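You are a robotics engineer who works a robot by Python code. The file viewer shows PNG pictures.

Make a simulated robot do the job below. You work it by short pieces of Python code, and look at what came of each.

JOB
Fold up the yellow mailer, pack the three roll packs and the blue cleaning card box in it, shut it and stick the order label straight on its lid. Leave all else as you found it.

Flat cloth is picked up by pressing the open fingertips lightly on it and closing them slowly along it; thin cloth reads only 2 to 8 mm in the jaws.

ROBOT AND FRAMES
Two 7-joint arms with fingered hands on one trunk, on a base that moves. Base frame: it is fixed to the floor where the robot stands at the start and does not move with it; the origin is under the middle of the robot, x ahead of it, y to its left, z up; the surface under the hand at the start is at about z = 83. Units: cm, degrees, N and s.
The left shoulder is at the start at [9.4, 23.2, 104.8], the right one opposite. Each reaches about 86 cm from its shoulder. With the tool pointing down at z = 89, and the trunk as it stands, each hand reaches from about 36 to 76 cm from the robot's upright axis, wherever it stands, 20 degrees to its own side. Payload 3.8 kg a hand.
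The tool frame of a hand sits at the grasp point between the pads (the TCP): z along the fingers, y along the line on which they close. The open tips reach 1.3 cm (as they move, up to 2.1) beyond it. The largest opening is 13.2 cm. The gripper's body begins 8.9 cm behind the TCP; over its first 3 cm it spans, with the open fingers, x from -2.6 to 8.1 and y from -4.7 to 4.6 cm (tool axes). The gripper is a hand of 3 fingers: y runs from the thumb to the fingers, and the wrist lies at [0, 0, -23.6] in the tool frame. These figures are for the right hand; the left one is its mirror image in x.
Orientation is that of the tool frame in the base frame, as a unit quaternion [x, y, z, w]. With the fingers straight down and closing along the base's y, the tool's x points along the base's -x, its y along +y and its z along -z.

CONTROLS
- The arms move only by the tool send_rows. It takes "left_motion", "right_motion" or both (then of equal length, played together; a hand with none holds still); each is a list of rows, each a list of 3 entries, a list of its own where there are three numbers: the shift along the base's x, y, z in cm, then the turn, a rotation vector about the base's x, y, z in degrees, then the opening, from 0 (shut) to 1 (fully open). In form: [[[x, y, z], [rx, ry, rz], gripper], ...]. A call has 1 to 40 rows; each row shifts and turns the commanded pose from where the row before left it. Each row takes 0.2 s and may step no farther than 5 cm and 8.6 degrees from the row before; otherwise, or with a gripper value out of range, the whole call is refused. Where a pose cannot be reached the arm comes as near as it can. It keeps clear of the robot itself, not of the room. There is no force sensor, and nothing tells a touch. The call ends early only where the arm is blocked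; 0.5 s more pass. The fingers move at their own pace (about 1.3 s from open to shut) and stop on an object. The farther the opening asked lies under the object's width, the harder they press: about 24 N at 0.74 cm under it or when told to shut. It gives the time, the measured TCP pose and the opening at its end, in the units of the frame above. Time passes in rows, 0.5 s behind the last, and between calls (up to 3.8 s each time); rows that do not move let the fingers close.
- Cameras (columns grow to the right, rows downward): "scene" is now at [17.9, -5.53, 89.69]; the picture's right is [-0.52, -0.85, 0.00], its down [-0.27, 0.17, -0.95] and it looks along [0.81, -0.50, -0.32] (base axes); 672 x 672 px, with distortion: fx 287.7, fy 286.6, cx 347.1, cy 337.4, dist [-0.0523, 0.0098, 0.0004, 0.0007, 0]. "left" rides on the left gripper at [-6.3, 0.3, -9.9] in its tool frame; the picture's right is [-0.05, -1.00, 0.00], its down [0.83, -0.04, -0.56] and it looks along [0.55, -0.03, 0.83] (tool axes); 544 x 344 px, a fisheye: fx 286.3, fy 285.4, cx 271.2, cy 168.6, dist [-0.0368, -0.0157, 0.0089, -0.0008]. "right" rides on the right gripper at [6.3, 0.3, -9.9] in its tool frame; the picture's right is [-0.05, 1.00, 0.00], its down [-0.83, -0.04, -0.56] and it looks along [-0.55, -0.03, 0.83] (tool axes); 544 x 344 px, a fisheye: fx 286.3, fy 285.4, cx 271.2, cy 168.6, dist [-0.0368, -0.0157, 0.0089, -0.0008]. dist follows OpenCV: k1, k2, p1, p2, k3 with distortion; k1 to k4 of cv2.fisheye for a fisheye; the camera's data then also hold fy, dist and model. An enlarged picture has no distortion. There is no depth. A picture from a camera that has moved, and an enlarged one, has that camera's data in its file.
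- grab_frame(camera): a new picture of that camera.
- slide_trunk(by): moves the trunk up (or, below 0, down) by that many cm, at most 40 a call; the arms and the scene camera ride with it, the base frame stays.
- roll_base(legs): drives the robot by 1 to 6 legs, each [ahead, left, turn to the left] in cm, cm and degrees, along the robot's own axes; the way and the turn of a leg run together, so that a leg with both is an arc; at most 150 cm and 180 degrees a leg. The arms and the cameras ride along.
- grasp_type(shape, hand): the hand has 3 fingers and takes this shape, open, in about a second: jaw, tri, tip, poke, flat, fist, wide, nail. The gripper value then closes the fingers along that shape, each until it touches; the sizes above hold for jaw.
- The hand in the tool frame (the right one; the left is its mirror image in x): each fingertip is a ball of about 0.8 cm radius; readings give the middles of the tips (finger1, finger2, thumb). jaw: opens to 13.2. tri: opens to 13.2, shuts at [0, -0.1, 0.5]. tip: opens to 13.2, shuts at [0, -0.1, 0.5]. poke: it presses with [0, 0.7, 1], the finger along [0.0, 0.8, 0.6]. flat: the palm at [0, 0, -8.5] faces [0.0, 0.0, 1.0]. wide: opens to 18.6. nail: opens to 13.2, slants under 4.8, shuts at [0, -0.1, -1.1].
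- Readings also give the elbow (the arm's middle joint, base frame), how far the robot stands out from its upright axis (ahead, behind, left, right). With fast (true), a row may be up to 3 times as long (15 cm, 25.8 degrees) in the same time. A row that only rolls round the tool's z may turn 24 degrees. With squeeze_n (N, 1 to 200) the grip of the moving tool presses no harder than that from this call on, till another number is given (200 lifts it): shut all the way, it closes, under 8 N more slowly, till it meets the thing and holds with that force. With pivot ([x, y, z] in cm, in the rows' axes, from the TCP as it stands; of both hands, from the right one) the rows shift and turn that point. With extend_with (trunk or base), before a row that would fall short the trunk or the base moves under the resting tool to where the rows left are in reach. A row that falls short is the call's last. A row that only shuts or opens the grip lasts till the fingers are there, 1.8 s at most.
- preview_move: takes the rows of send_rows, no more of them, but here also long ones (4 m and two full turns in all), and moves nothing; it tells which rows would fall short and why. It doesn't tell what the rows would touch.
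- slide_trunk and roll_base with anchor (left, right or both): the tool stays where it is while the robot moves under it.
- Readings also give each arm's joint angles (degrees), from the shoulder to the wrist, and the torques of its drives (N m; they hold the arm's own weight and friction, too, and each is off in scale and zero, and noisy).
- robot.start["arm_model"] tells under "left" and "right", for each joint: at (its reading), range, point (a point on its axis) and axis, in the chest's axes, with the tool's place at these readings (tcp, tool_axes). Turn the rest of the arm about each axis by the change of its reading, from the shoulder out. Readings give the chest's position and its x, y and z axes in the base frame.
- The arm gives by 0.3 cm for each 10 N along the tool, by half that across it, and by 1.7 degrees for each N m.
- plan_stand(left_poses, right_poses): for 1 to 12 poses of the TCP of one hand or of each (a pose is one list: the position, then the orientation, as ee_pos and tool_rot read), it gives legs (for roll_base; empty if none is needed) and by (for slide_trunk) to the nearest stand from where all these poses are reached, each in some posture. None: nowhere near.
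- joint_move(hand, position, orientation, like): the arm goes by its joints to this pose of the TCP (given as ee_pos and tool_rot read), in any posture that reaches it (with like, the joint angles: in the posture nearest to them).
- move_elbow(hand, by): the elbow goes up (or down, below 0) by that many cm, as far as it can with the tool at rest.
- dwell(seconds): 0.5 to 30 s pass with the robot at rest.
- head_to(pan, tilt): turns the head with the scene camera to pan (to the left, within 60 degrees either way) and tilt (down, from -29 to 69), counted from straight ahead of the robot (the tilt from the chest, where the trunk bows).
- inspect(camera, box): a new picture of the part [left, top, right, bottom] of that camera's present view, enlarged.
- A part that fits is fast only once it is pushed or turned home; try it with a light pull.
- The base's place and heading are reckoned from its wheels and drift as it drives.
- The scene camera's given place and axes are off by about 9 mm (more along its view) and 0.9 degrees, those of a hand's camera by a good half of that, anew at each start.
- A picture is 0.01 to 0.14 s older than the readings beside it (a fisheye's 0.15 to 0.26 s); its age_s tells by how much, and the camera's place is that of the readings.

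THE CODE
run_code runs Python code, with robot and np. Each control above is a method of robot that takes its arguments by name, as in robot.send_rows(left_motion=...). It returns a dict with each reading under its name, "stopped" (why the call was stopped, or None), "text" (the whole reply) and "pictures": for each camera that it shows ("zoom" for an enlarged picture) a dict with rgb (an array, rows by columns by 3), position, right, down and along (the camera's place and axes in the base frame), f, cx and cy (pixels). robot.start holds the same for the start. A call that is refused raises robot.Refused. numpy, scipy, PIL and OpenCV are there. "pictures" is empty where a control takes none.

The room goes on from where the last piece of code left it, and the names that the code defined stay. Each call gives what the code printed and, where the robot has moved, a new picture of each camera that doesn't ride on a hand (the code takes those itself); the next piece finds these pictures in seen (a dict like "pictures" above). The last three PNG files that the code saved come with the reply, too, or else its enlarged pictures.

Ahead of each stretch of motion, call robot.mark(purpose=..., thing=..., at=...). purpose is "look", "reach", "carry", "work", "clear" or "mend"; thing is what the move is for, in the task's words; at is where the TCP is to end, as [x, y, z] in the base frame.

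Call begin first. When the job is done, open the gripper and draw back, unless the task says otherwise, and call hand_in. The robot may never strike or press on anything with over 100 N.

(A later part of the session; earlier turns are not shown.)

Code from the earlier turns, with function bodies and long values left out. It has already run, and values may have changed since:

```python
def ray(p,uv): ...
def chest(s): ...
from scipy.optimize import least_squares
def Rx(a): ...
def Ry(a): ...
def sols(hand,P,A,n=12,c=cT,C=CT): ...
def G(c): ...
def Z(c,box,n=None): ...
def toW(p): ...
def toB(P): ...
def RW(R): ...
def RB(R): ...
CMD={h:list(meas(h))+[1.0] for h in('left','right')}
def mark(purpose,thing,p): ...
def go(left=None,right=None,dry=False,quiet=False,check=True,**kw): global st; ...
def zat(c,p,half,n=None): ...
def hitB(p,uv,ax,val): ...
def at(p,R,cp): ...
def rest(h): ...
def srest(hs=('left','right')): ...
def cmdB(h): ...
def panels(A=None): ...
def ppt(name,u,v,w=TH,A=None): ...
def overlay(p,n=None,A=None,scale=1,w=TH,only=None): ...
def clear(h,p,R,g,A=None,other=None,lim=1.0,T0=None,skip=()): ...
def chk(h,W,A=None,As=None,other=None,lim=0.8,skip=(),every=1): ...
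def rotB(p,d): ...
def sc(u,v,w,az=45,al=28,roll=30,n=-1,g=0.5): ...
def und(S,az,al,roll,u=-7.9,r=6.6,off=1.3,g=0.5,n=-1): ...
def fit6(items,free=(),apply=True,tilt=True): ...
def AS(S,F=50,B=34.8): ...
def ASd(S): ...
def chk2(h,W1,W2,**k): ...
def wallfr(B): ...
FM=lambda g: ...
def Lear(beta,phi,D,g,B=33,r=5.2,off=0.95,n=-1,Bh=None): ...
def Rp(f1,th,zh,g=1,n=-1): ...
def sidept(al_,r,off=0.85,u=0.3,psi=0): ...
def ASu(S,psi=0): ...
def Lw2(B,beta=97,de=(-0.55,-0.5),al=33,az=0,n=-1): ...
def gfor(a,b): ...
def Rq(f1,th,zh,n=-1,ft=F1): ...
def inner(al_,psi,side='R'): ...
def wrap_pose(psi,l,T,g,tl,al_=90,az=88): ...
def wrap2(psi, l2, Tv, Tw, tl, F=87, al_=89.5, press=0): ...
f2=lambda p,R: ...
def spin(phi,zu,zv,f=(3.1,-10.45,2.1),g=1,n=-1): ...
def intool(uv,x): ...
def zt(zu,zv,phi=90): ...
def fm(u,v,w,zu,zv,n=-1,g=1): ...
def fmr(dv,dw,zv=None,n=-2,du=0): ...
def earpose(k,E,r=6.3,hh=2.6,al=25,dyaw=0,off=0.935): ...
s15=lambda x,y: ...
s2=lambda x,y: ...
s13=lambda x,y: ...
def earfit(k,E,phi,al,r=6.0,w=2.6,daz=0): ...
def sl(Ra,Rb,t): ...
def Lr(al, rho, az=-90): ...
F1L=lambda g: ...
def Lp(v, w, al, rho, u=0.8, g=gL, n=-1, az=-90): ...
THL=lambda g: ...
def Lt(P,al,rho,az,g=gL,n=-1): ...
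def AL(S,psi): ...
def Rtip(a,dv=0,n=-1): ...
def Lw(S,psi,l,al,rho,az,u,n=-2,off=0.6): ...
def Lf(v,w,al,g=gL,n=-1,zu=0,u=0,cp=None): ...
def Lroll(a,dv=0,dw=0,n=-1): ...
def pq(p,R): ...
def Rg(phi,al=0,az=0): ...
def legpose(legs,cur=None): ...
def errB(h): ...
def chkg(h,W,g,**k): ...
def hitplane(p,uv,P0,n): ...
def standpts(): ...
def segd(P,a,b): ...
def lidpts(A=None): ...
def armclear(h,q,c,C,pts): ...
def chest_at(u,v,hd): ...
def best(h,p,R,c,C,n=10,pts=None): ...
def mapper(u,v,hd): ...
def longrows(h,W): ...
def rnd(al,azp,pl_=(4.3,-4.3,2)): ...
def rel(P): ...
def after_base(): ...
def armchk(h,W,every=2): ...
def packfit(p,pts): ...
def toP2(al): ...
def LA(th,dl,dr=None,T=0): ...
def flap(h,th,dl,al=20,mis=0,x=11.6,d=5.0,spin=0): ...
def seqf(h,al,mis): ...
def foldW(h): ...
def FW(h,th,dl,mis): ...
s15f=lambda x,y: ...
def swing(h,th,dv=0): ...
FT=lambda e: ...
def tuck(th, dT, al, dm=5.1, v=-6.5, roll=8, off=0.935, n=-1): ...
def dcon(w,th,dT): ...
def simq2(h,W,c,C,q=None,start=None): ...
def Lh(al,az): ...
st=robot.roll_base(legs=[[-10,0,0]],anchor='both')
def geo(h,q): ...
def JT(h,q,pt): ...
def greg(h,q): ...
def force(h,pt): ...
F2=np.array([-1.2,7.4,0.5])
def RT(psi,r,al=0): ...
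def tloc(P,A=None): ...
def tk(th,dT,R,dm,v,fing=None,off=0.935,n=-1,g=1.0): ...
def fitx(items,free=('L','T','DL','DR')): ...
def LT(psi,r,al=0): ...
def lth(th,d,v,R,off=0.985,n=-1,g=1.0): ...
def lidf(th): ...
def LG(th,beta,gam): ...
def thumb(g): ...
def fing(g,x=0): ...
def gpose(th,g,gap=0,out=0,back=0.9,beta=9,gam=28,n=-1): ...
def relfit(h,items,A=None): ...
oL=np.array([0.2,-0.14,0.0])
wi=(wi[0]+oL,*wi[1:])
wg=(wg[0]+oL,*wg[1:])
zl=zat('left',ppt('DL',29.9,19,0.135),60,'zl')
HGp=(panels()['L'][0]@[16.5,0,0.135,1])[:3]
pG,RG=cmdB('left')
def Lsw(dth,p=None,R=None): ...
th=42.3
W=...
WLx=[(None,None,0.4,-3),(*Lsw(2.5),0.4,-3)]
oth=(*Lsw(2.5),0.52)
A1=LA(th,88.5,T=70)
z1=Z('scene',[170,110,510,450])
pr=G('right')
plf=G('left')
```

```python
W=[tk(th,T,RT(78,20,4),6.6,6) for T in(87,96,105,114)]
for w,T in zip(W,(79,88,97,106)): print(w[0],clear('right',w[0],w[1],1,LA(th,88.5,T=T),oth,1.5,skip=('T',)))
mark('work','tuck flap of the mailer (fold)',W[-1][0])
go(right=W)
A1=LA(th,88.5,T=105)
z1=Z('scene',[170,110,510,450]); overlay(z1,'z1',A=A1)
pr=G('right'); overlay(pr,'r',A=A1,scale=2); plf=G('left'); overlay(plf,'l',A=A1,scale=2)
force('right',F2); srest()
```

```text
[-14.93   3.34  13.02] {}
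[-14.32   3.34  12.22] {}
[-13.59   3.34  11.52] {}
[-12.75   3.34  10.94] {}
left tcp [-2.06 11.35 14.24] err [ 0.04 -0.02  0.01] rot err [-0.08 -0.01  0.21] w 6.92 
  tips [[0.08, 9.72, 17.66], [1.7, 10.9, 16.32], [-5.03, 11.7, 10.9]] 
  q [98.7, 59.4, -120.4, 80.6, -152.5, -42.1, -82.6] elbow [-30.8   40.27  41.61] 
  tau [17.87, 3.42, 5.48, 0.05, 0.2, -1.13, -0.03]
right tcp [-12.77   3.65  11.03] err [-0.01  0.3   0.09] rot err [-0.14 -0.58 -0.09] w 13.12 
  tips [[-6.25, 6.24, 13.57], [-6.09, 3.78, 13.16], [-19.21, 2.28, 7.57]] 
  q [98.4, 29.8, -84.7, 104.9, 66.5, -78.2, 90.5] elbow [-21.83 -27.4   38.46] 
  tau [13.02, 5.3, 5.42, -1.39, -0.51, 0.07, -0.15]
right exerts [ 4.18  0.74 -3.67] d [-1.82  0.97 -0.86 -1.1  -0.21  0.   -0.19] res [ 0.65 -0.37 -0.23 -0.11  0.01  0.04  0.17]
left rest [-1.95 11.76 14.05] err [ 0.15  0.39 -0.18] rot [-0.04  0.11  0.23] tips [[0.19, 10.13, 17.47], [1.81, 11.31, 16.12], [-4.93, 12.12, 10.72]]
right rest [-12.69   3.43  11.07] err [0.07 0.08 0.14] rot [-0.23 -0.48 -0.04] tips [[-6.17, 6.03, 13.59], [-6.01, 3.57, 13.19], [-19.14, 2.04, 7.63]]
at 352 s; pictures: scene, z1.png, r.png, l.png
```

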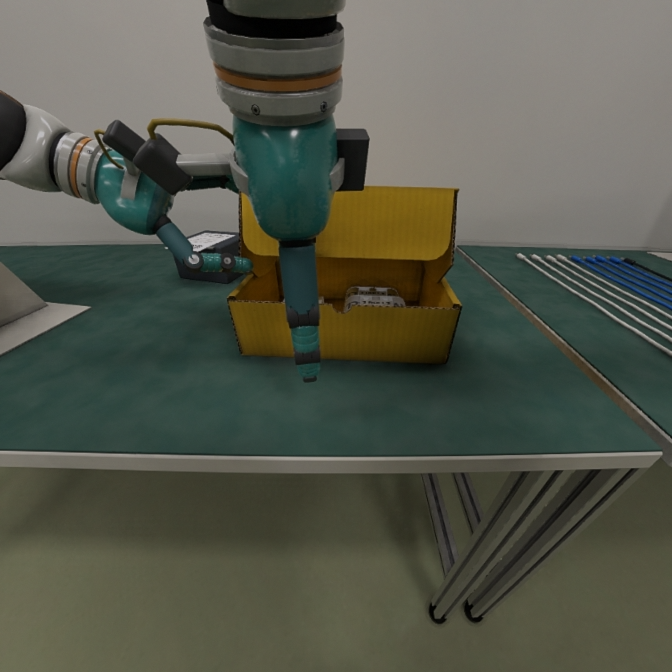

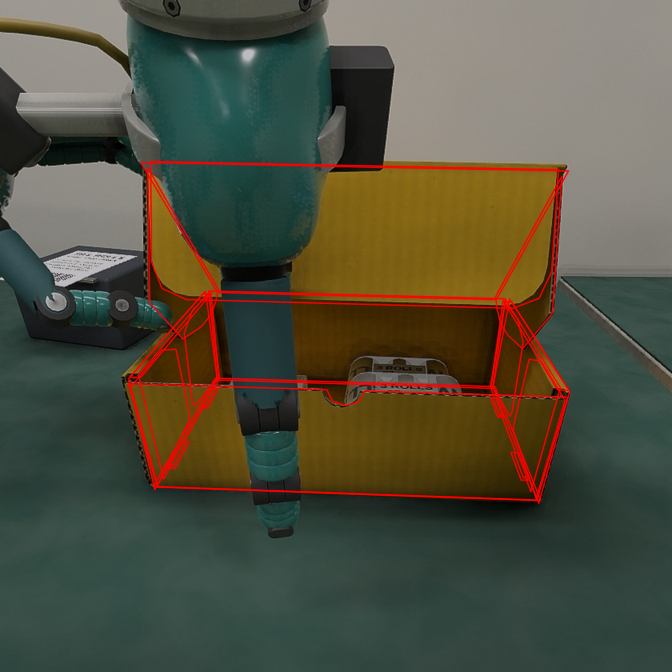

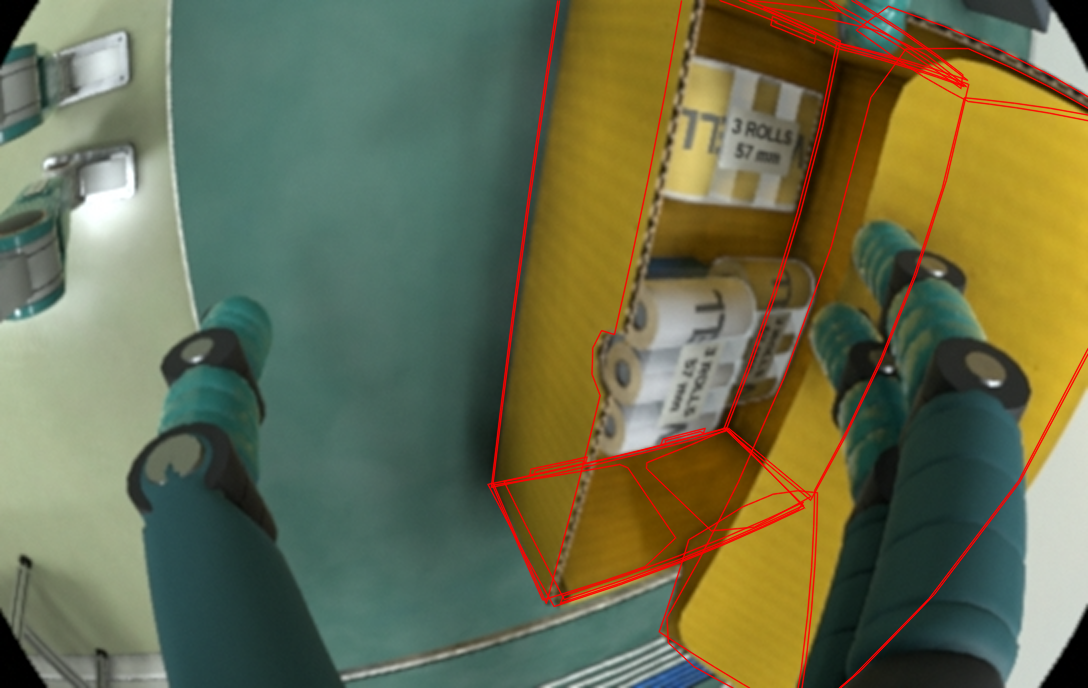

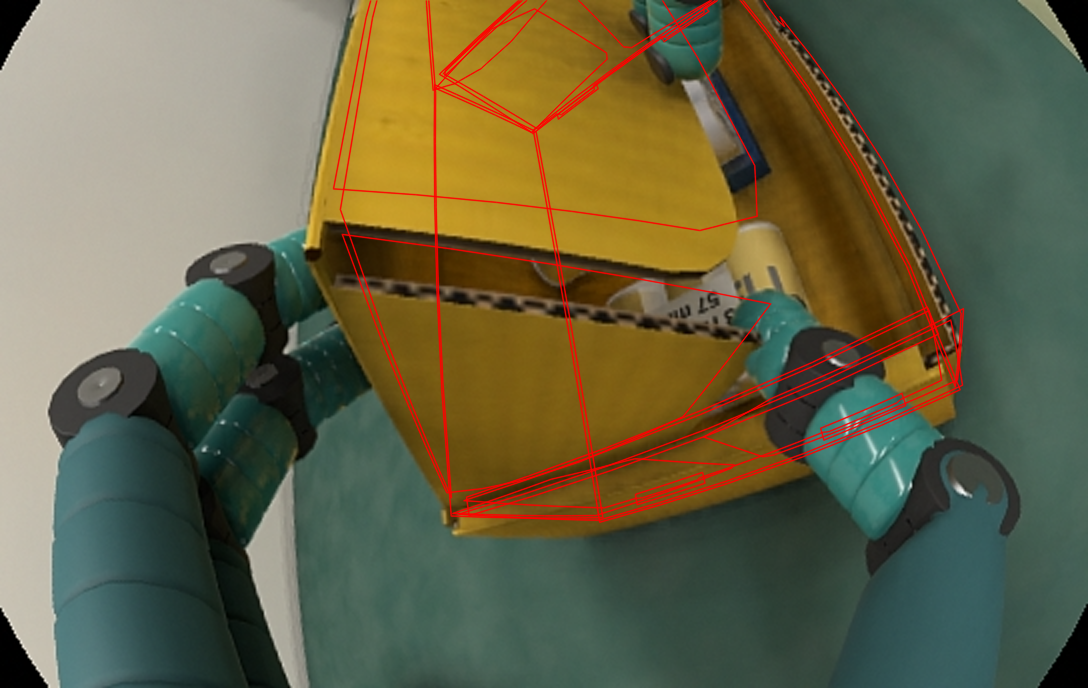

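```python
pG2,RG2=cmdB('left'); ft=np.array(st['left_fingertips']); print(ft)
fm0=pG2+RG2@ft[:2].mean(0); th2=42.3
def Lpress(thc,roll,g,n=-1,follow=1.0):
    Q=Ry(thc-th2); R=Ry((thc-th2)*follow)@RG2@Rx(roll); return (at(HGp+Q@(fm0-HGp),R,fing(g)),R,g,n)
t_=Lpress(42.3,20,0.6); print('thumb',t_[0]+t_[1]@thumb(.6),'vs',pG2+RG2@ft[2])
sg=1 if (t_[0]+t_[1]@thumb(.6))[1]>12.5 else -1; print(sg)
SL_=[(41.5,0,0.60),(41,7,0.60),(40,14,0.62),(38.5,20,0.65),(36,23,0.68),(33,26,0.7),(30,28,0.7),(27,30,0.7),(24.5,31,0.7),(22,32,0.7),(20,33,0.7)]
SR_=[(42,113,6.55),(41.5,111,6.5),(41,109,6.45),(39.5,107,6.35),(37,106,6.25),(34,105,6.1),(31,105,5.95),(28,105,5.8),(25.5,105,5.6),(23,104,5.35),(21,103,5.1)]
WL=[Lpress(a,sg*b,c_) for a,b,c_ in SL_]
WR=[tk(a,b,RT(78,20,4-0.6*i),c_,6) for i,(a,b,c_) in enumerate(SR_)]
for l,r,s in zip(WL,WR,SR_):
    A=LA(s[0],88.5,T=s[1]-6)
    print(s,'L',l[0],clear('left',l[0],l[1],l[2],A,(r[0],r[1],1),1.2),'| R',clear('right',r[0],r[1],1,A,None,2.0))
go(left=WL,right=WR,dry=True); armchk('left',WL,2)
```

```text
[[-1.16  4.16  0.52]
 [ 1.25  4.11  0.47]
 [-0.06 -4.47  0.35]]
thumb [-6.07 14.68 11.91] vs [-5.07 11.74 10.89]
1
(42, 113, 6.55) L [-2.57 11.5  13.59] {'L': ('f1tip', -0.38), 'FL': ('thd', 1.07), 'DL': ('f2tip', 0.47), 'SL': ('thd', 0.75), 'PL': ('thtip', 0.53), 'IL': ('thtip', 0.63)} | R {'T': ('f2tip', -0.67)}
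(41.5, 111, 6.5) L [-2.7  11.99 13.8 ] {'L': ('f1tip', -0.38), 'DL': ('f2tip', 0.47), 'SL': ('thtip', 1.06), 'PL': ('thtip', 0.91), 'IL': ('thtip', 1.08)} | R {'T': ('f2tip', -0.66)}
(41, 109, 6.45) L [-2.93 12.5  13.86] {'L': ('f1tip', -0.5), 'DL': ('f2tip', 0.41)} | R {'T': ('f2tip', -0.66)}
(39.5, 107, 6.35) L [-3.22 12.97 13.76] {'L': ('f1tip', -0.5), 'DL': ('f2tip', 0.41)} | R {'T': ('f2tip', -0.65)}
(37, 106, 6.25) L [-3.58 13.25 13.28] {'L': ('f1tip', -0.5), 'DL': ('f2tip', 0.41)} | R {'T': ('f2tip', -0.64)}
(34, 105, 6.1) L [-3.91 13.51 12.72] {'L': ('f1tip', -0.5), 'DL': ('f2tip', 0.41)} | R {'T': ('f2tip', -0.62)}
(31, 105, 5.95) L [-4.13 13.64 12.16] {'L': ('f1tip', -0.5), 'DL': ('f2tip', 0.41)} | R {'T': ('f2tip', -0.61)}
(28, 105, 5.8) L [-4.33 13.76 11.59] {'L': ('f1tip', -0.5), 'DL': ('f2tip', 0.41)} | R {'F': ('f1tip', 1.8), 'T': ('f2tip', -0.6)}
(25.5, 105, 5.6) L [-4.47 13.81 11.06] {'L': ('f1tip', -0.5), 'DL': ('f2tip', 0.41)} | R {'F': ('f1tip', 1.27), 'T': ('f2tip', -0.58)}
(23, 104, 5.35) L [-4.59 13.87 10.52] {'L': ('f1tip', -0.5), 'DL': ('f2tip', 0.41)} | R {'F': ('f1tip', 0.8), 'T': ('f2tip', -0.56)}
(21, 103, 5.1) L [-4.68 13.93 10.11] {'L': ('f1tip', -0.5), 'DL': ('f2tip', 0.41)} | R {'F': ('f1tip', 0.48), 'T': ('f2tip', -0.53)}
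11 rows; every row is in reach
0 [  98.   60. -120.   82. -152.  -41.  -85.] [-31.  41.  41.] stand [8.7 9.9] lid [17.7  0.1] 0.0
2 [ 106.   55. -130.   75. -161.  -50.  -73.] [-29.  37.  44.] stand [8.6 9.8] lid [15.6  1.8] 0.0
4 [ 111.   51. -137.   73. -163.  -53.  -73.] [-29.  35.  46.] stand [ 9.3 10.5] lid [15.   3.1] 0.0
6 [ 113.   50. -140.   77. -163.  -49.  -78.] [-29.  35.  47.] stand [10.2 11.4] lid [15.3  3.6] 0.0
8 [ 114.   51. -141.   81. -163.  -43.  -82.] [-29.  35.  48.] stand [11.  12.2] lid [15.9  4. ] 0.0
10 [ 114.   52. -141.   84. -163.  -38.  -86.] [-29.  35.  48.] stand [11.7 12.9] lid [16.4  4.2] 0.0
at 352 s; pictures: scene
```

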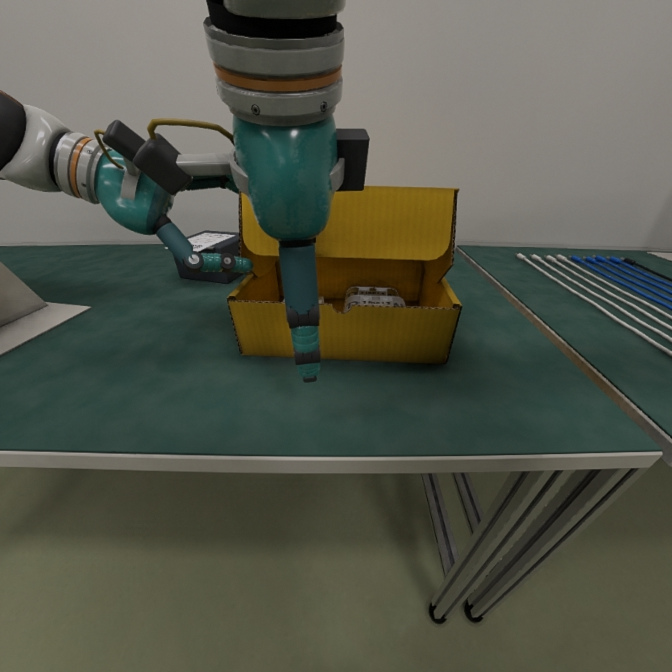

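```python
SL_=[(41.5,0),(41.3,3),(40.8,9),(40,15),(38.5,19),(36,21),(33,22),(30,23),(27,24),(24.5,24),(22,24),(20.5,24)]
SR_=[(41.5,111,6.5),(41.5,110,6.5),(41.3,109,6.45),(40.8,108,6.4),(39.5,107,6.35),(37,106,6.25),(34,105,6.1),(31,105,5.95),(28,105,5.8),(25.5,105,5.6),(23,104,5.35),(21.5,103,5.15)]
WL=[Lpress(a,b,0.6) for a,b in SL_]; WL[0]=(WL[0][0],WL[0][1],0.4,-1)
WR=[tk(a,b,RT(78,20,4-0.5*i),c_,6) for i,(a,b,c_) in enumerate(SR_)]
mark('work','lid of the mailer (shut)',WL[7][0])
go(left=WL[:8],right=WR[:8])
A1=LA(31,88.5,T=100)
z1=Z('scene',[170,110,510,450]); overlay(z1,'z1',A=A1)
pr=G('right'); overlay(pr,'r',A=A1,scale=2); plf=G('left'); overlay(plf,'l',A=A1,scale=2)
force('right',F2); srest()
```

```text
left tcp [-3.66 12.98 12.34] err [ 0.07 -0.02  0.11] rot err [-0.02  0.07 -0.04] w 7.93 
  tips [[-1.7, 9.72, 15.57], [0.11, 10.85, 14.5], [-6.58, 15.06, 8.97]] 
  q [109.9, 54.4, -132.9, 78.9, -165.0, -45.0, -78.0] elbow [-29.48  36.56  45.94] 
  tau [16.23, 2.76, 3.09, 0.06, -0.39, -0.7, -0.1]
right tcp [-14.42   3.55   9.18] err [ 0.03  0.21 -0.04] rot err [ 0.05 -0.23  0.43] w 13.12 
  tips [[-7.77, 6.2, 11.28], [-7.26, 3.93, 11.33], [-21.07, 2.13, 6.16]] 
  q [97.4, 29.7, -85.6, 105.6, 68.3, -76.8, 90.7] elbow [-21.51 -27.84  37.68] 
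  tau [14.87, 5.69, 6.47, -1.25, -0.93, -0.12, -0.14]
right exerts [3.33 0.08 0.1 ] d [ 0.12  1.44  0.22 -1.08 -0.67 -0.2  -0.17] res [ 0.44 -0.26 -0.12 -0.12  0.02  0.05  0.18]
left rest [-3.68 13.31 12.33] err [0.04 0.31 0.1 ] rot [-0.09  0.03  0.05] tips [[-1.73, 10.06, 15.56], [0.08, 11.19, 14.49], [-6.61, 15.38, 8.95]]
right rest [-14.59   3.34   8.95] err [-0.15 -0.01 -0.27] rot [-0.05 -0.22  0.32] tips [[-7.93, 5.97, 11.05], [-7.43, 3.71, 11.1], [-21.24, 1.92, 5.93]]
at 354 s; pictures: scene, z1.png, r.png, l.png
```

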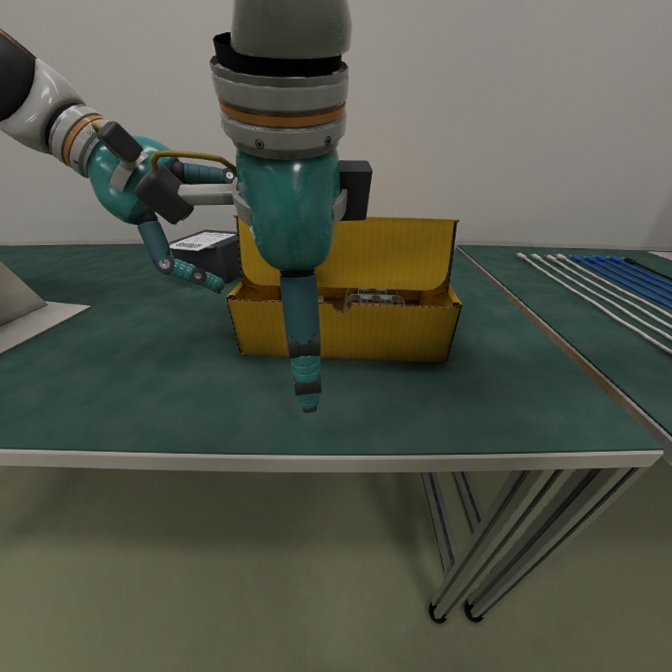

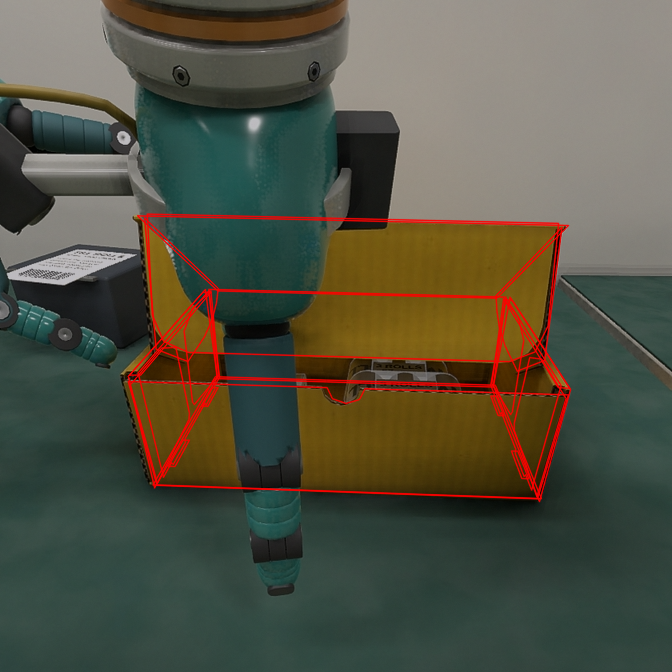

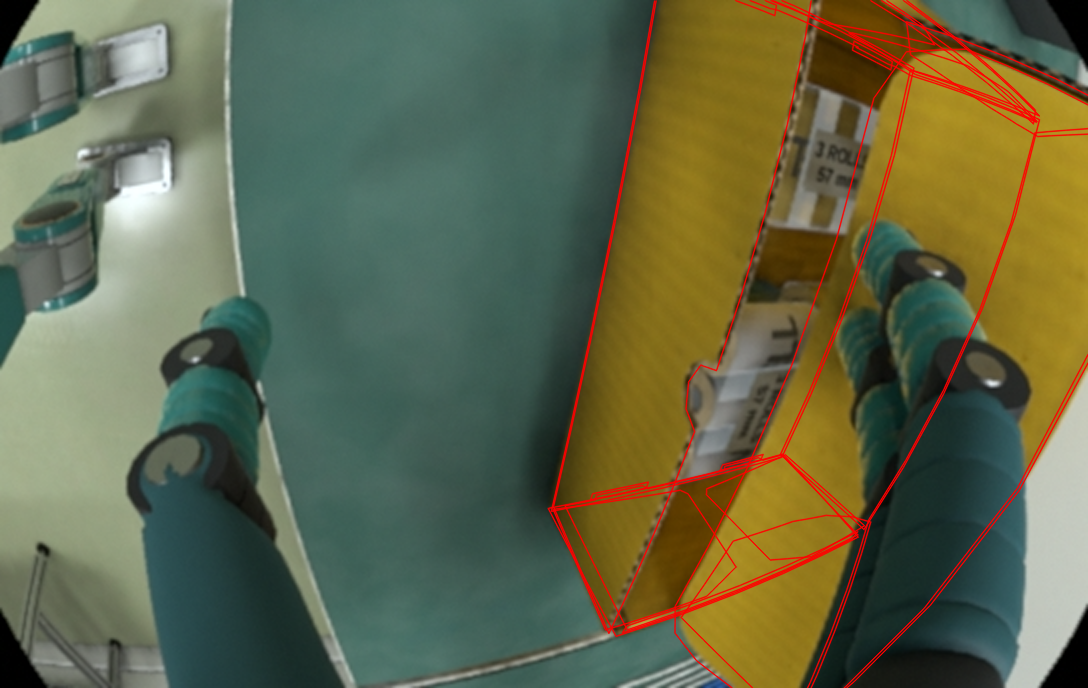

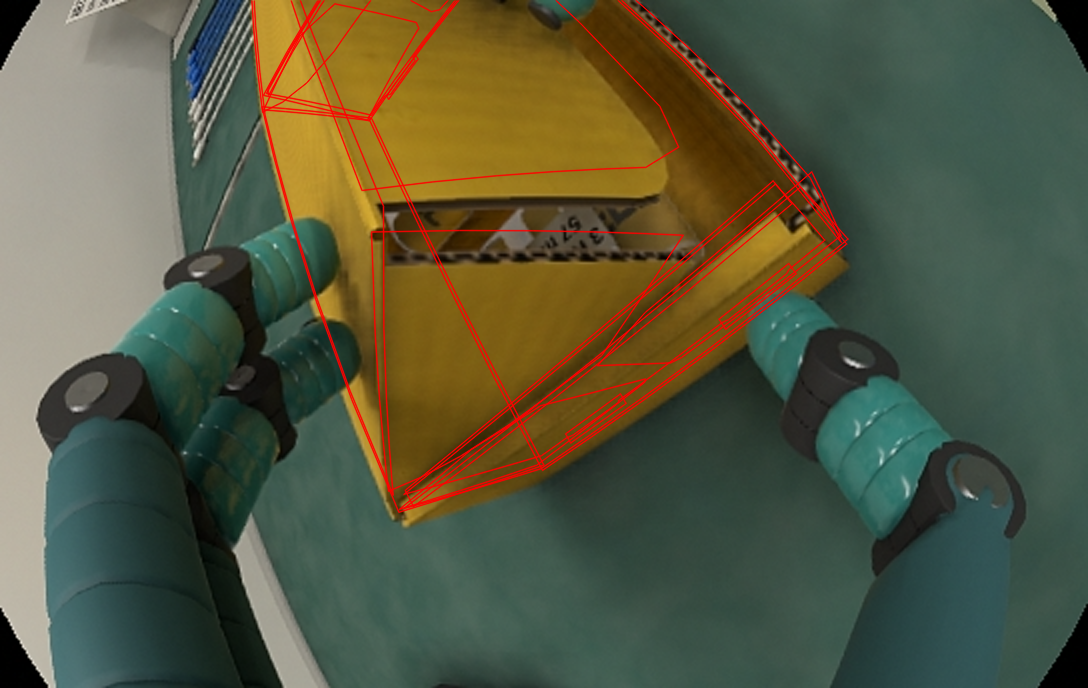

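```python
SL2=[(27,24),(24.5,25),(22,26),(20.5,27),(20,28),(16,30),(12,32),(8,34),(4,36),(1,38),(-1.5,39),(-2.8,39)]
WL2=[Lpress(a,b,0.6) for a,b in SL2]
pe,Re=WR[-1][0],WR[-1][1]
Rp=RT(30,15,20)
WR2=WR[8:]+[(pe+[-1.6,0,1.6],Re,1,-1),(pe+[-3.2,-2,5.0],sl(Re,Rp,0.1),1,-1),(np.array([-12,-17,17.]),Rp,1,-6)]
for l,s in zip(WL2,SL2):
    print(s,l[0],clear('left',l[0],l[1],l[2],LA(max(s[0]+1.5,0),88.5,T=85),None,2,skip=('L','DL')))
chk('right',WR2[4:],A=LA(20,88.5,T=90),lim=1.5)
go(left=WL2,right=WR2,dry=True); armchk('left',WL2,2); armchk('right',WR2,3)
```

```text
(27, 24) [-3.93 13.05 11.59] {'FL': ('thtip', 1.4), 'SL': ('thtip', 1.19), 'PL': ('thtip', 1.33), 'IL': ('thtip', 1.88)}
(24.5, 25) [-4.07 13.11 11.07] {'FL': ('thtip', 1.52), 'SL': ('thtip', 1.31), 'PL': ('thtip', 1.56)}
(22, 26) [-4.2  13.17 10.54] {'FL': ('thtip', 1.64), 'SL': ('thtip', 1.43), 'PL': ('thtip', 1.9)}
(20.5, 27) [-4.27 13.22 10.24] {'FL': ('thtip', 1.75), 'SL': ('thtip', 1.55)}
(20, 28) [-4.3  13.27 10.19] {'FL': ('thtip', 1.87), 'SL': ('thtip', 1.66)}
(16, 30) [-4.43 13.38  9.35] {'SL': ('thtip', 1.89)}
(12, 32) [-4.52 13.48  8.51] {}
(8, 34) [-4.55 13.58  7.66] {'PL': ('f2tip', 1.64), 'IL': ('f2tip', 1.67)}
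(4, 36) [-4.53 13.67  6.82] {'SL': ('f2tip', 1.62), 'PL': ('f2tip', 1.07), 'IL': ('f2tip', 1.06)}
(1, 38) [-4.5  13.76  6.22] {'table': ('thtip', 1.75), 'FL': ('f2tip', 1.64), 'SL': ('f2tip', 1.34), 'PL': ('f2tip', 0.76), 'IL': ('f2tip', 0.7)}
(-1.5, 39) [-4.43 13.8   5.68] {'table': ('thtip', 1.21), 'FL': ('f2tip', 1.35), 'SL': ('f2tip', 1.22), 'PL': ('f2tip', 0.65), 'IL': ('f2tip', 0.52)}
(-2.8, 39) [-4.37 13.8   5.36] {'table': ('thtip', 0.87), 'FL': ('f2tip', 1.22), 'SL': ('f2d', 1.2), 'PL': ('f2d', 0.63), 'IL': ('f2tip', 0.5)}
right 0 [-16.5   3.3   9. ] {'T': ('f2tip', 1.01)}
12 rows; every row is in reach
0 [ 110.   55. -134.   81. -163.  -42.  -83.] [-30.  37.  46.] stand [10.3 11.5] lid [16.2  2.8] 0.0
2 [ 110.   56. -134.   85. -163.  -37.  -87.] [-30.  38.  46.] stand [10.9 12.1] lid [16.8  3.2] 0.0
4 [ 111.   56. -135.   86. -163.  -35.  -89.] [-30.  37.  46.] stand [11.3 12.5] lid [16.9  3.4] 0.0
6 [ 110.   57. -134.   90. -163.  -26.  -96.] [-30.  38.  46.] stand [12.5 13.7] lid [17.9  3.5] 0.0
8 [ 108.   58. -132.   94. -163.  -17. -103.] [-30.  39.  45.] stand [13.7 14.9] lid [16.9  2.5] 0.0
10 [ 105.   59. -129.   97. -163.  -10. -108.] [-31.  39.  44.] stand [14.6 15.8] lid [15.9  2. ] 0.0
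0 [ 97.  30. -86. 105.  69. -77.  91.] [-21. -27.  37.] stand [42.8 36.9] lid [20.7  1.1] 0.0
3 [ 96.  29. -86. 104.  69. -76.  90.] [-21. -27.  37.] stand [42.6 36.8] lid [19.8  0.1] 0.0
6 [100.  41. -84. 120.  71. -78.  82.] [-22. -33.  41.] stand [49.9 43.6] lid [26.2  6.4] 0.0
9 [ 99.  62. -86. 130.  68. -68.  51.] [-27. -44.  43.] stand [59.3 51.1] lid [26.7  8.5] 0.0
at 354 s; pictures: scene
```

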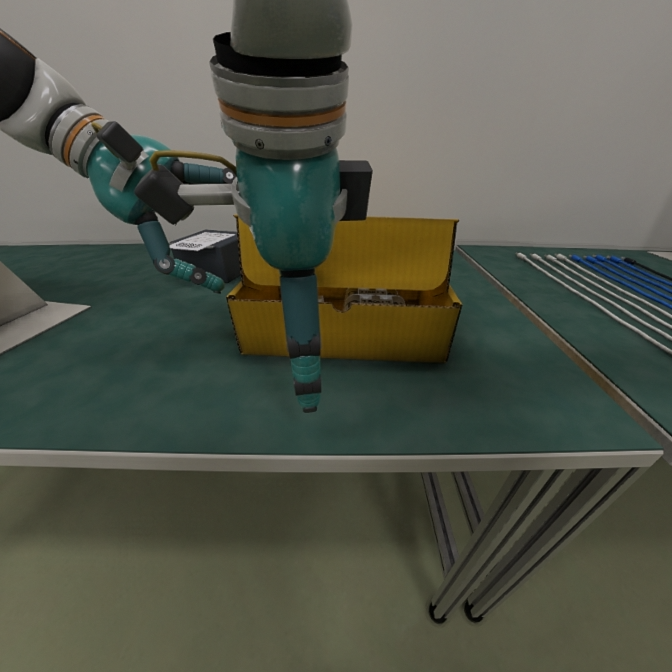

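```python
mark('work','lid of the mailer (shut)',WL2[5][0])
go(left=WL2[:6],right=WR2[:6])
A1=LA(17.5,88.5,T=88)
z1=Z('scene',[170,110,510,450]); overlay(z1,'z1',A=A1)
pr=G('right'); overlay(pr,'r',A=A1,scale=2); plf=G('left'); overlay(plf,'l',A=A1,scale=2)
srest()
```

```text
left tcp [-4.36 13.3   9.62] err [ 0.07 -0.07  0.27] rot err [-0.02  0.07  0.18] w 7.83 
  tips [[-3.12, 9.67, 12.79], [-1.12, 10.82, 12.2], [-6.56, 15.83, 6.01]] 
  q [111.9, 55.1, -136.9, 87.7, -159.4, -31.6, -94.4] elbow [-29.78  37.12  46.93] 
  tau [14.52, 1.43, 2.62, -0.29, -0.38, -0.12, -0.04]
right tcp [-17.94   1.07  12.48] err [ 0.16 -0.27  0.03] rot err [ 0.33 -0.1   0.36] w 13.05 
  tips [[-11.51, 4.28, 14.48], [-10.76, 2.02, 14.7], [-24.48, -0.93, 9.54]] 
  q [99.5, 35.2, -82.8, 116.1, 71.7, -79.8, 90.2] elbow [-21.81 -29.77  39.73] 
  tau [12.97, 3.63, 6.5, -0.53, -0.28, 0.05, -0.16]
left rest [-4.33 13.75  9.6 ] err [0.11 0.37 0.25] rot [-0.19  0.06  0.21] tips [[-3.08, 10.13, 12.78], [-1.08, 11.28, 12.19], [-6.52, 16.27, 5.98]]
right rest [-17.88   0.98  12.42] err [ 0.22 -0.37 -0.03] rot [ 0.17 -0.17  0.37] tips [[-11.45, 4.19, 14.42], [-10.7, 1.94, 14.64], [-24.41, -1.03, 9.48]]
at 356 s; pictures: scene, z1.png, r.png, l.png
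```

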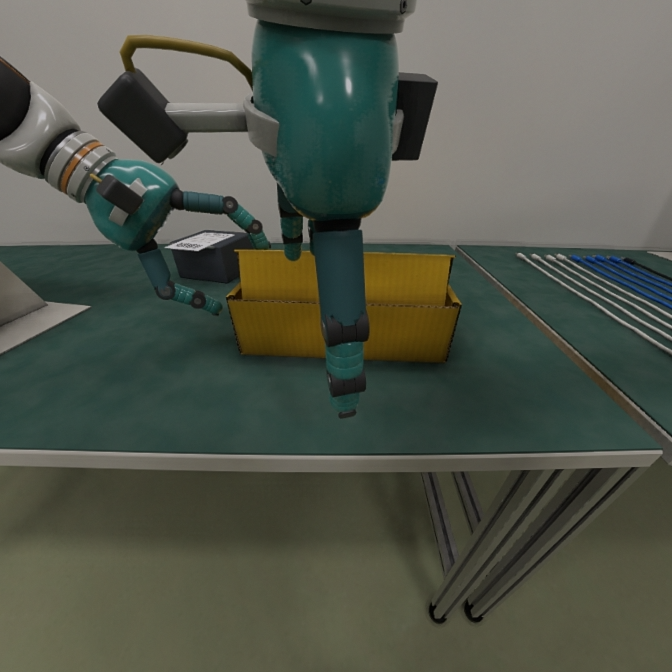

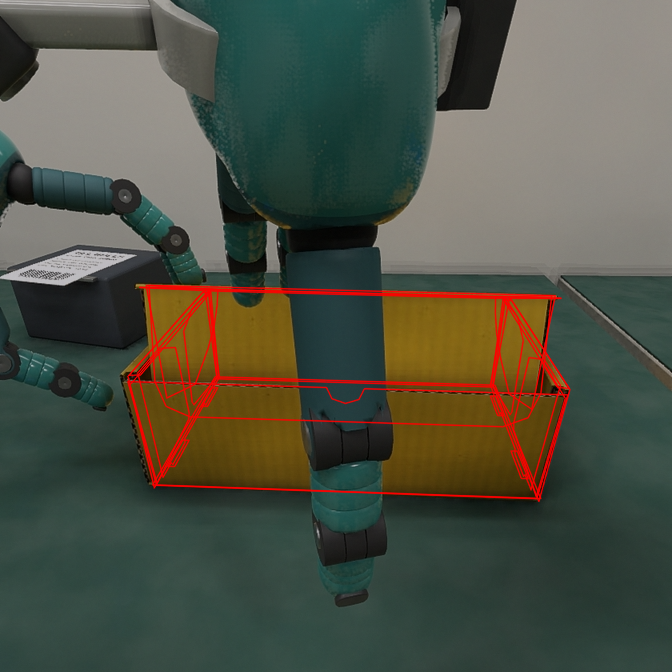

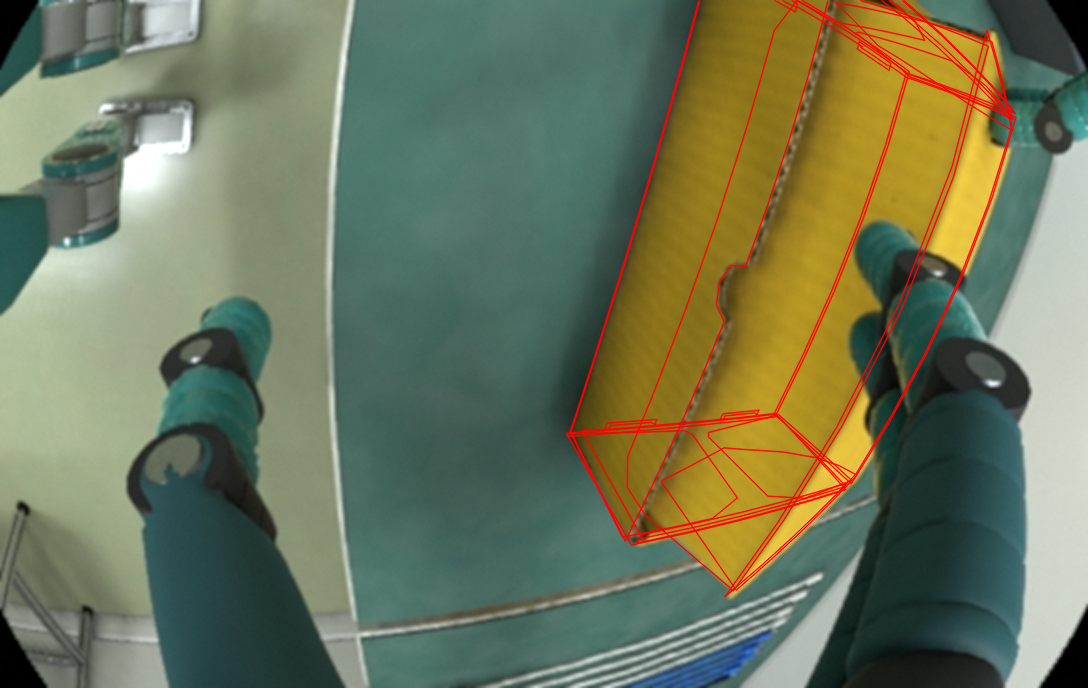

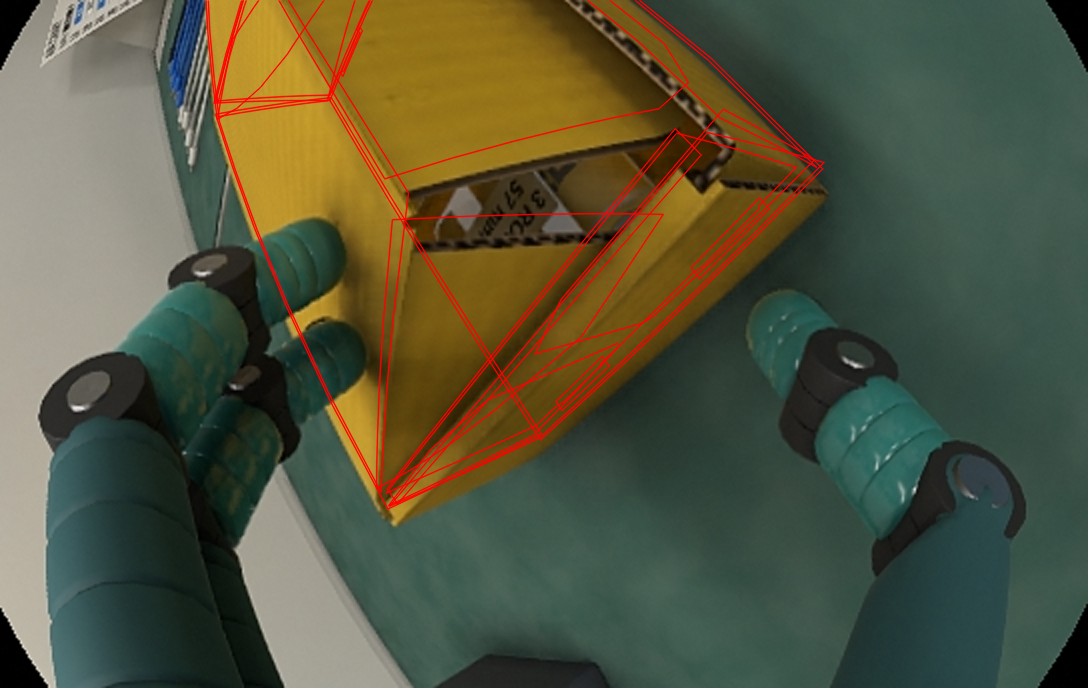

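```python
SL3=[(13,32),(9.5,34),(6,36),(3,38),(0.5,40),(-1.5,41),(-3,41),(-3,41)]
WL3=[Lpress(a,b,0.6) for a,b in SL3]
Rp=RT(20,20,20)
WR3=[(np.array([-8,-20,18.]),Rp,0,-8)]
chk('right',WR3,A=LA(12,88.5,T=85),lim=2.5)
mark('work','lid of the mailer (press shut)',WL3[-1][0])
go(left=WL3,right=WR3)
A1=LA(0,88.5,T=80)
z1=Z('scene',[170,160,510,500]); overlay(z1,'z1',A=A1)
pr=G('right'); overlay(pr,'r',A=A1,scale=2); plf=G('left'); overlay(plf,'l',A=A1,scale=2)
force('left',fing(0.6)); srest()
```

```text
left tcp [-4.41 13.93  5.6 ] err [0.01 0.05 0.15] rot err [-0.3  -0.18 -0.04] w 7.94 
  tips [[-3.94, 9.79, 8.34], [-1.91, 10.98, 8.59], [-5.68, 17.08, 2.03]] 
  q [107.1, 57.2, -132.6, 97.1, -151.2, -9.5, -118.7] elbow [-30.28  38.74  44.94] 
  tau [12.73, 1.9, 2.7, 0.77, -0.41, 0.23, -0.12]
right tcp [ -7.92 -19.96  17.78] err [ 0.08  0.04 -0.22] rot err [ 0.25  0.05 -0.01] w 4.01 
  tips [[-8.31, -17.35, 17.97], [-6.32, -18.43, 18.64], [-8.45, -23.01, 15.9]] 
  q [94.5, 81.2, -86.9, 120.7, 81.6, -47.7, -4.5] elbow [-34.8  -51.52  44.13] 
  tau [11.28, 3.52, 6.49, -0.86, -0.28, 0.34, -0.11]
left exerts [-0.76 -1.33 -5.8 ] d [-1.9  -1.4  -1.64  2.23 -0.55  0.47 -0.18] res [-1.13 -0.34 -0.21 -0.88  0.28 -0.39  0.09]
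left rest [-4.4  14.32  5.61] err [0.02 0.44 0.16] rot [-0.55 -0.05 -0.02] tips [[-3.92, 10.19, 8.36], [-1.89, 11.38, 8.6], [-5.68, 17.45, 2.03]]
right rest [ -7.85 -19.94  17.92] err [ 0.15  0.06 -0.08] rot [ 0.05 -0.02  0.05] tips [[-8.24, -17.32, 18.11], [-6.26, -18.41, 18.78], [-8.38, -23.0, 16.06]]
at 359 s; pictures: scene, z1.png, r.png, l.png
```

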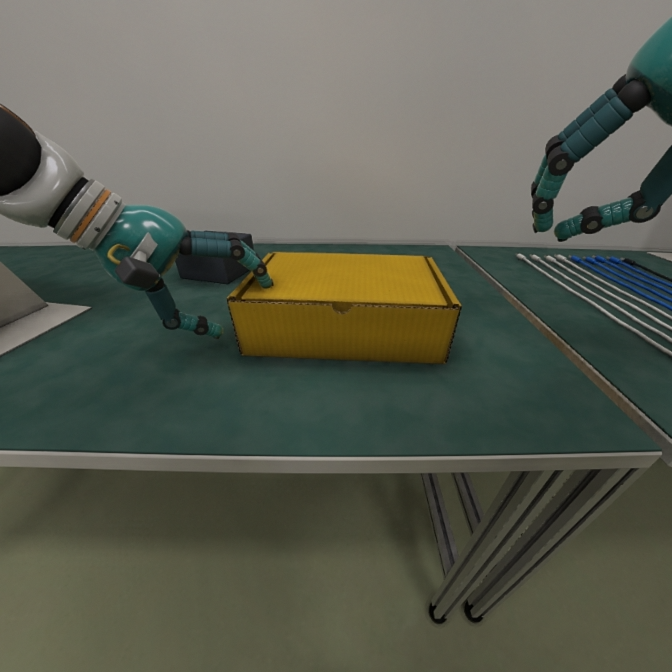

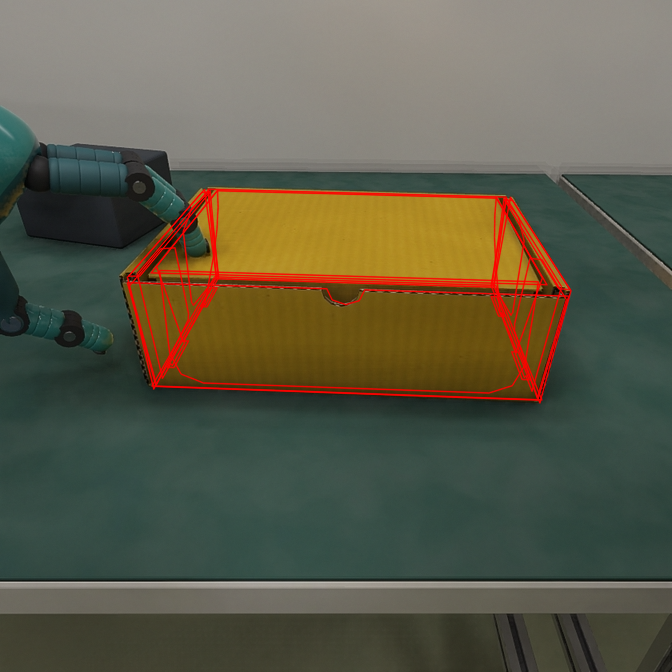

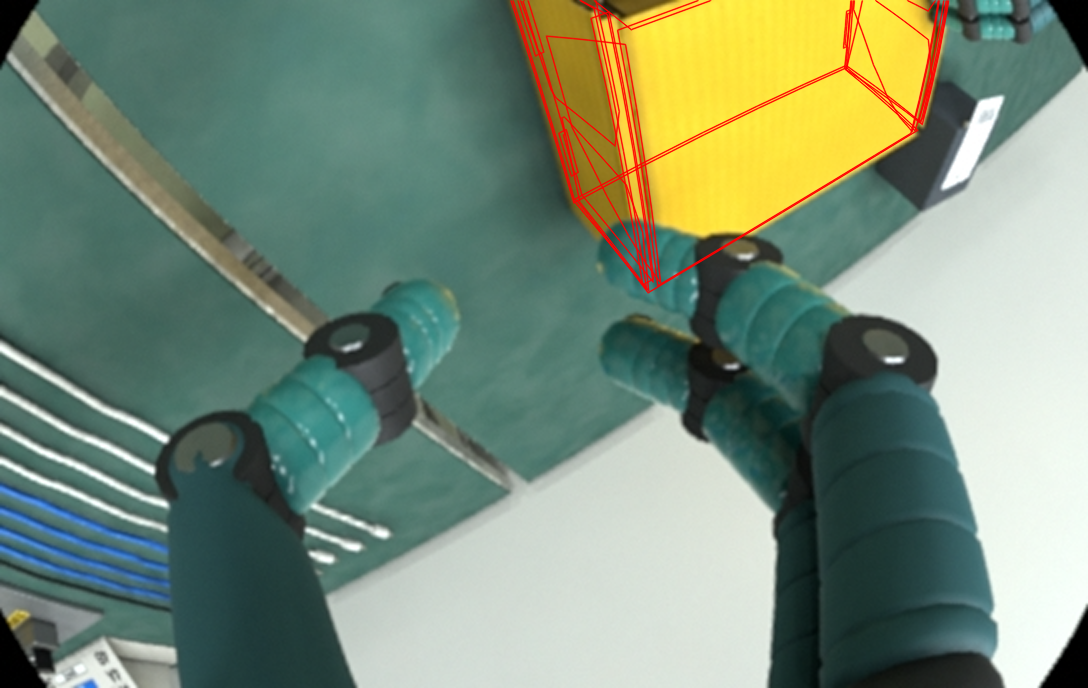

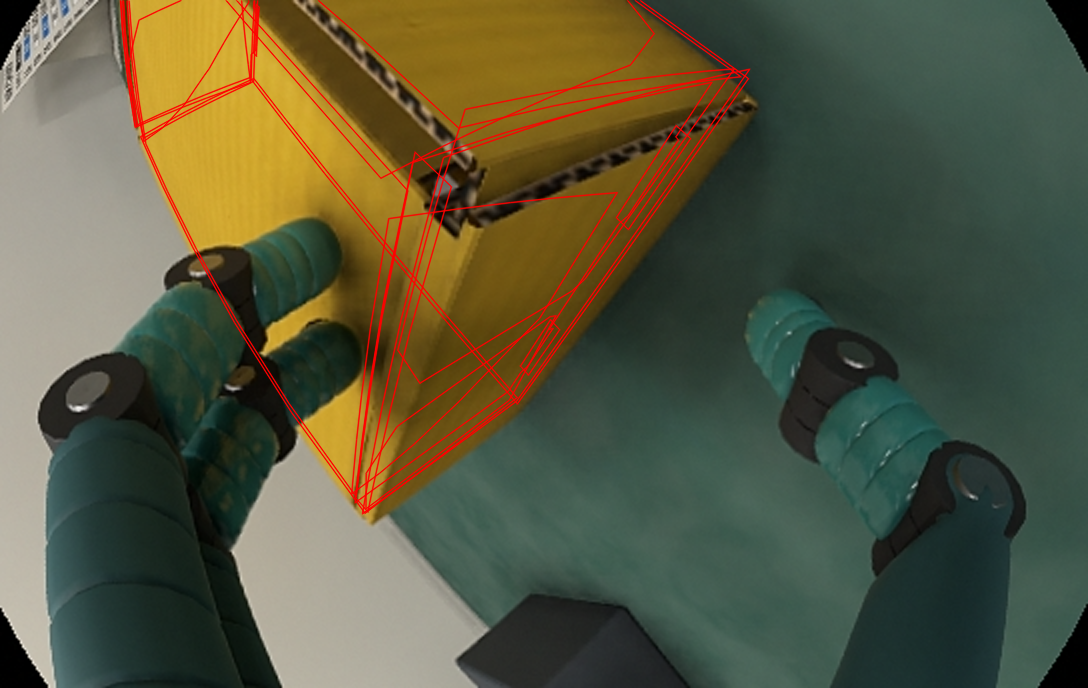

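```python
zf=Z('scene',[215,235,475,375],'zf')
a=G('scene')
for uv in((165.5,247.5),(199,250.5),(231,235.5),(205,232)): print(hitB(a,uv,2,7.5))
zr=zat('right',(18,29.5,7.5),45,'zr')
c,C=chest(st)
def family(h,p,R,n=40):
    out=sorted([(toB(el)[2],q) for q,el,m in sols(h,toW(p),RW(R),n=n,c=c,C=C)],key=lambda t:t[0]); last=None
    for w,q in out: print('   elbow w %.0f'%w,q.round(0),'sum',round(q[4]+q[6]))
for p,R in(((14,30.75,7.5),Lh(88,-14)),((-3.6,-0.5,12.3),Lh(68,0))):
    print(p); family('left',p,R)
```

```text
[[13.91 34.28  7.5 ]]
[[12.24 26.97  7.5 ]]
[[22.94 25.25  7.5 ]]
[[25.78 32.24  7.5 ]]
(14, 30.75, 7.5)
   elbow w 10 [  42.   10.   29.   57. -101.   34.   96.] sum -5
   elbow w 11 [ 46.   4.  45.  57.  67. -43. -88.] sum -21
   elbow w 11 [ 38.  23.   2.  57. -74.  20.  94.] sum 21
   elbow w 13 [ 39.  30. -12.  57. -48.  13.  81.] sum 33
   elbow w 14 [  40.   34.  -20.   57.  157.  -11. -116.] sum 41
   elbow w 14 [ 56.  -3.  69.  58.  52. -53. -97.] sum -45
   elbow w 14 [ 40.  35. -22.  57. -14.  10.  57.] sum 43
   elbow w 14 [ 40.  35. -22.  57. -14.  10.  57.] sum 43
   elbow w 16 [  42.   39.  -31.   57. -162.  -10. -148.] sum -310
   elbow w 17 [ 44.  41. -36.  57.  36.  12.  19.] sum 55
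   elbow w 17 [  64.   -4.   89.   58.   40.  -60. -105.] sum -64
   elbow w 17 [  45.   42.  -39.   57. -136.  -13. -167.] sum -303
   elbow w 17 [  45.   42.  -40.   57. -135.  -13. -168.] sum -302
   elbow w 17 [  45.   43.  -41.   57. -133.  -13. -169.] sum -302
   elbow w 20 [ 50.  47. -56.  58.  72.  19.  -2.] sum 70
   elbow w 22 [  77.   -1.  118.   58. -158.   68.   62.] sum -96
   elbow w 23 [ 57.  50. -72.  58.  88.  27.  -5.] sum 82
   elbow w 25 [ 62.  51. -83.  58.  95.  31.  -5.] sum 90
   elbow w 26 [  84.    5.  138.   57.    9.  -70. -128.] sum -120
   elbow w 29 [  76.   49. -114.   58.  113.   44.    0.] sum 114
   elbow w 32 [  86.   41. -143.   57.  -49.  -56. -170.] sum -219
   elbow w 32 [  86.   40. -145.   57.  -48.  -57. -169.] sum -218
   elbow w 32 [  86.   40. -145.   57.  -48.  -57. -169.] sum -218
(-3.6, -0.5, 12.3)
   elbow w 6 [  23.  -14.  -25.  108.  144.   64. -156.] sum -12
   elbow w 6 [ 21. -17. -23. 108. -37. -62.  21.] sum -15
   elbow w 6 [ 30.  -2. -34. 108. -31. -73.  38.] sum 7
   elbow w 6 [ 31.  -0. -35. 108. -30. -74.  40.] sum 9
   elbow w 6 [  20.  -20.  -22.  108.  143.   60. -162.] sum -19
   elbow w 6 [  20.  -20.  -21.  108.  143.   60. -162.] sum -20
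   elbow w 6 [ 20. -21. -21. 108. -38. -60.  17.] sum -20
   elbow w 6 [ 20. -21. -21. 108. -38. -60.  17.] sum -20
   elbow w 6 [ 20. -21. -21. 108. -38. -60.  17.] sum -20
   elbow w 6 [  20.  -21.  -21.  108.  142.   60. -163.] sum -20
   elbow w 6 [ 20. -21. -21. 108. -38. -60.  17.] sum -20
   elbow w 8 [ 38.   8. -42. 109. -25. -79.  50.] sum 25
   elbow w 10 [  42.   13.  -47.  109.  158.   82. -123.] sum 35
   elbow w 10 [  44.   14.  -49.  109.  159.   83. -121.] sum 38
   elbow w 15 [ 53.  22. -59. 109. -14. -87.  72.] sum 58
   elbow w 39 [ 102.   27. -111.  110. -162.   85.  -52.] sum -214
   elbow w 39 [ 102.   27. -111.  110. -162.   85.  -52.] sum -214
   elbow w 39 [ 102.   27. -111.  110. -162.   85.  -52.] sum -214
   elbow w 40 [ 103.   27. -112.  110. -162.   85.  -51.] sum -213
   elbow w 42 [ 108.   24. -117.  109.   21.  -82.  135.] sum 156
   elbow w 45 [ 116.   19. -126.  109.   26.  -78.  145.] sum 171
at 359 s; pictures: zf.png, zr.png
```

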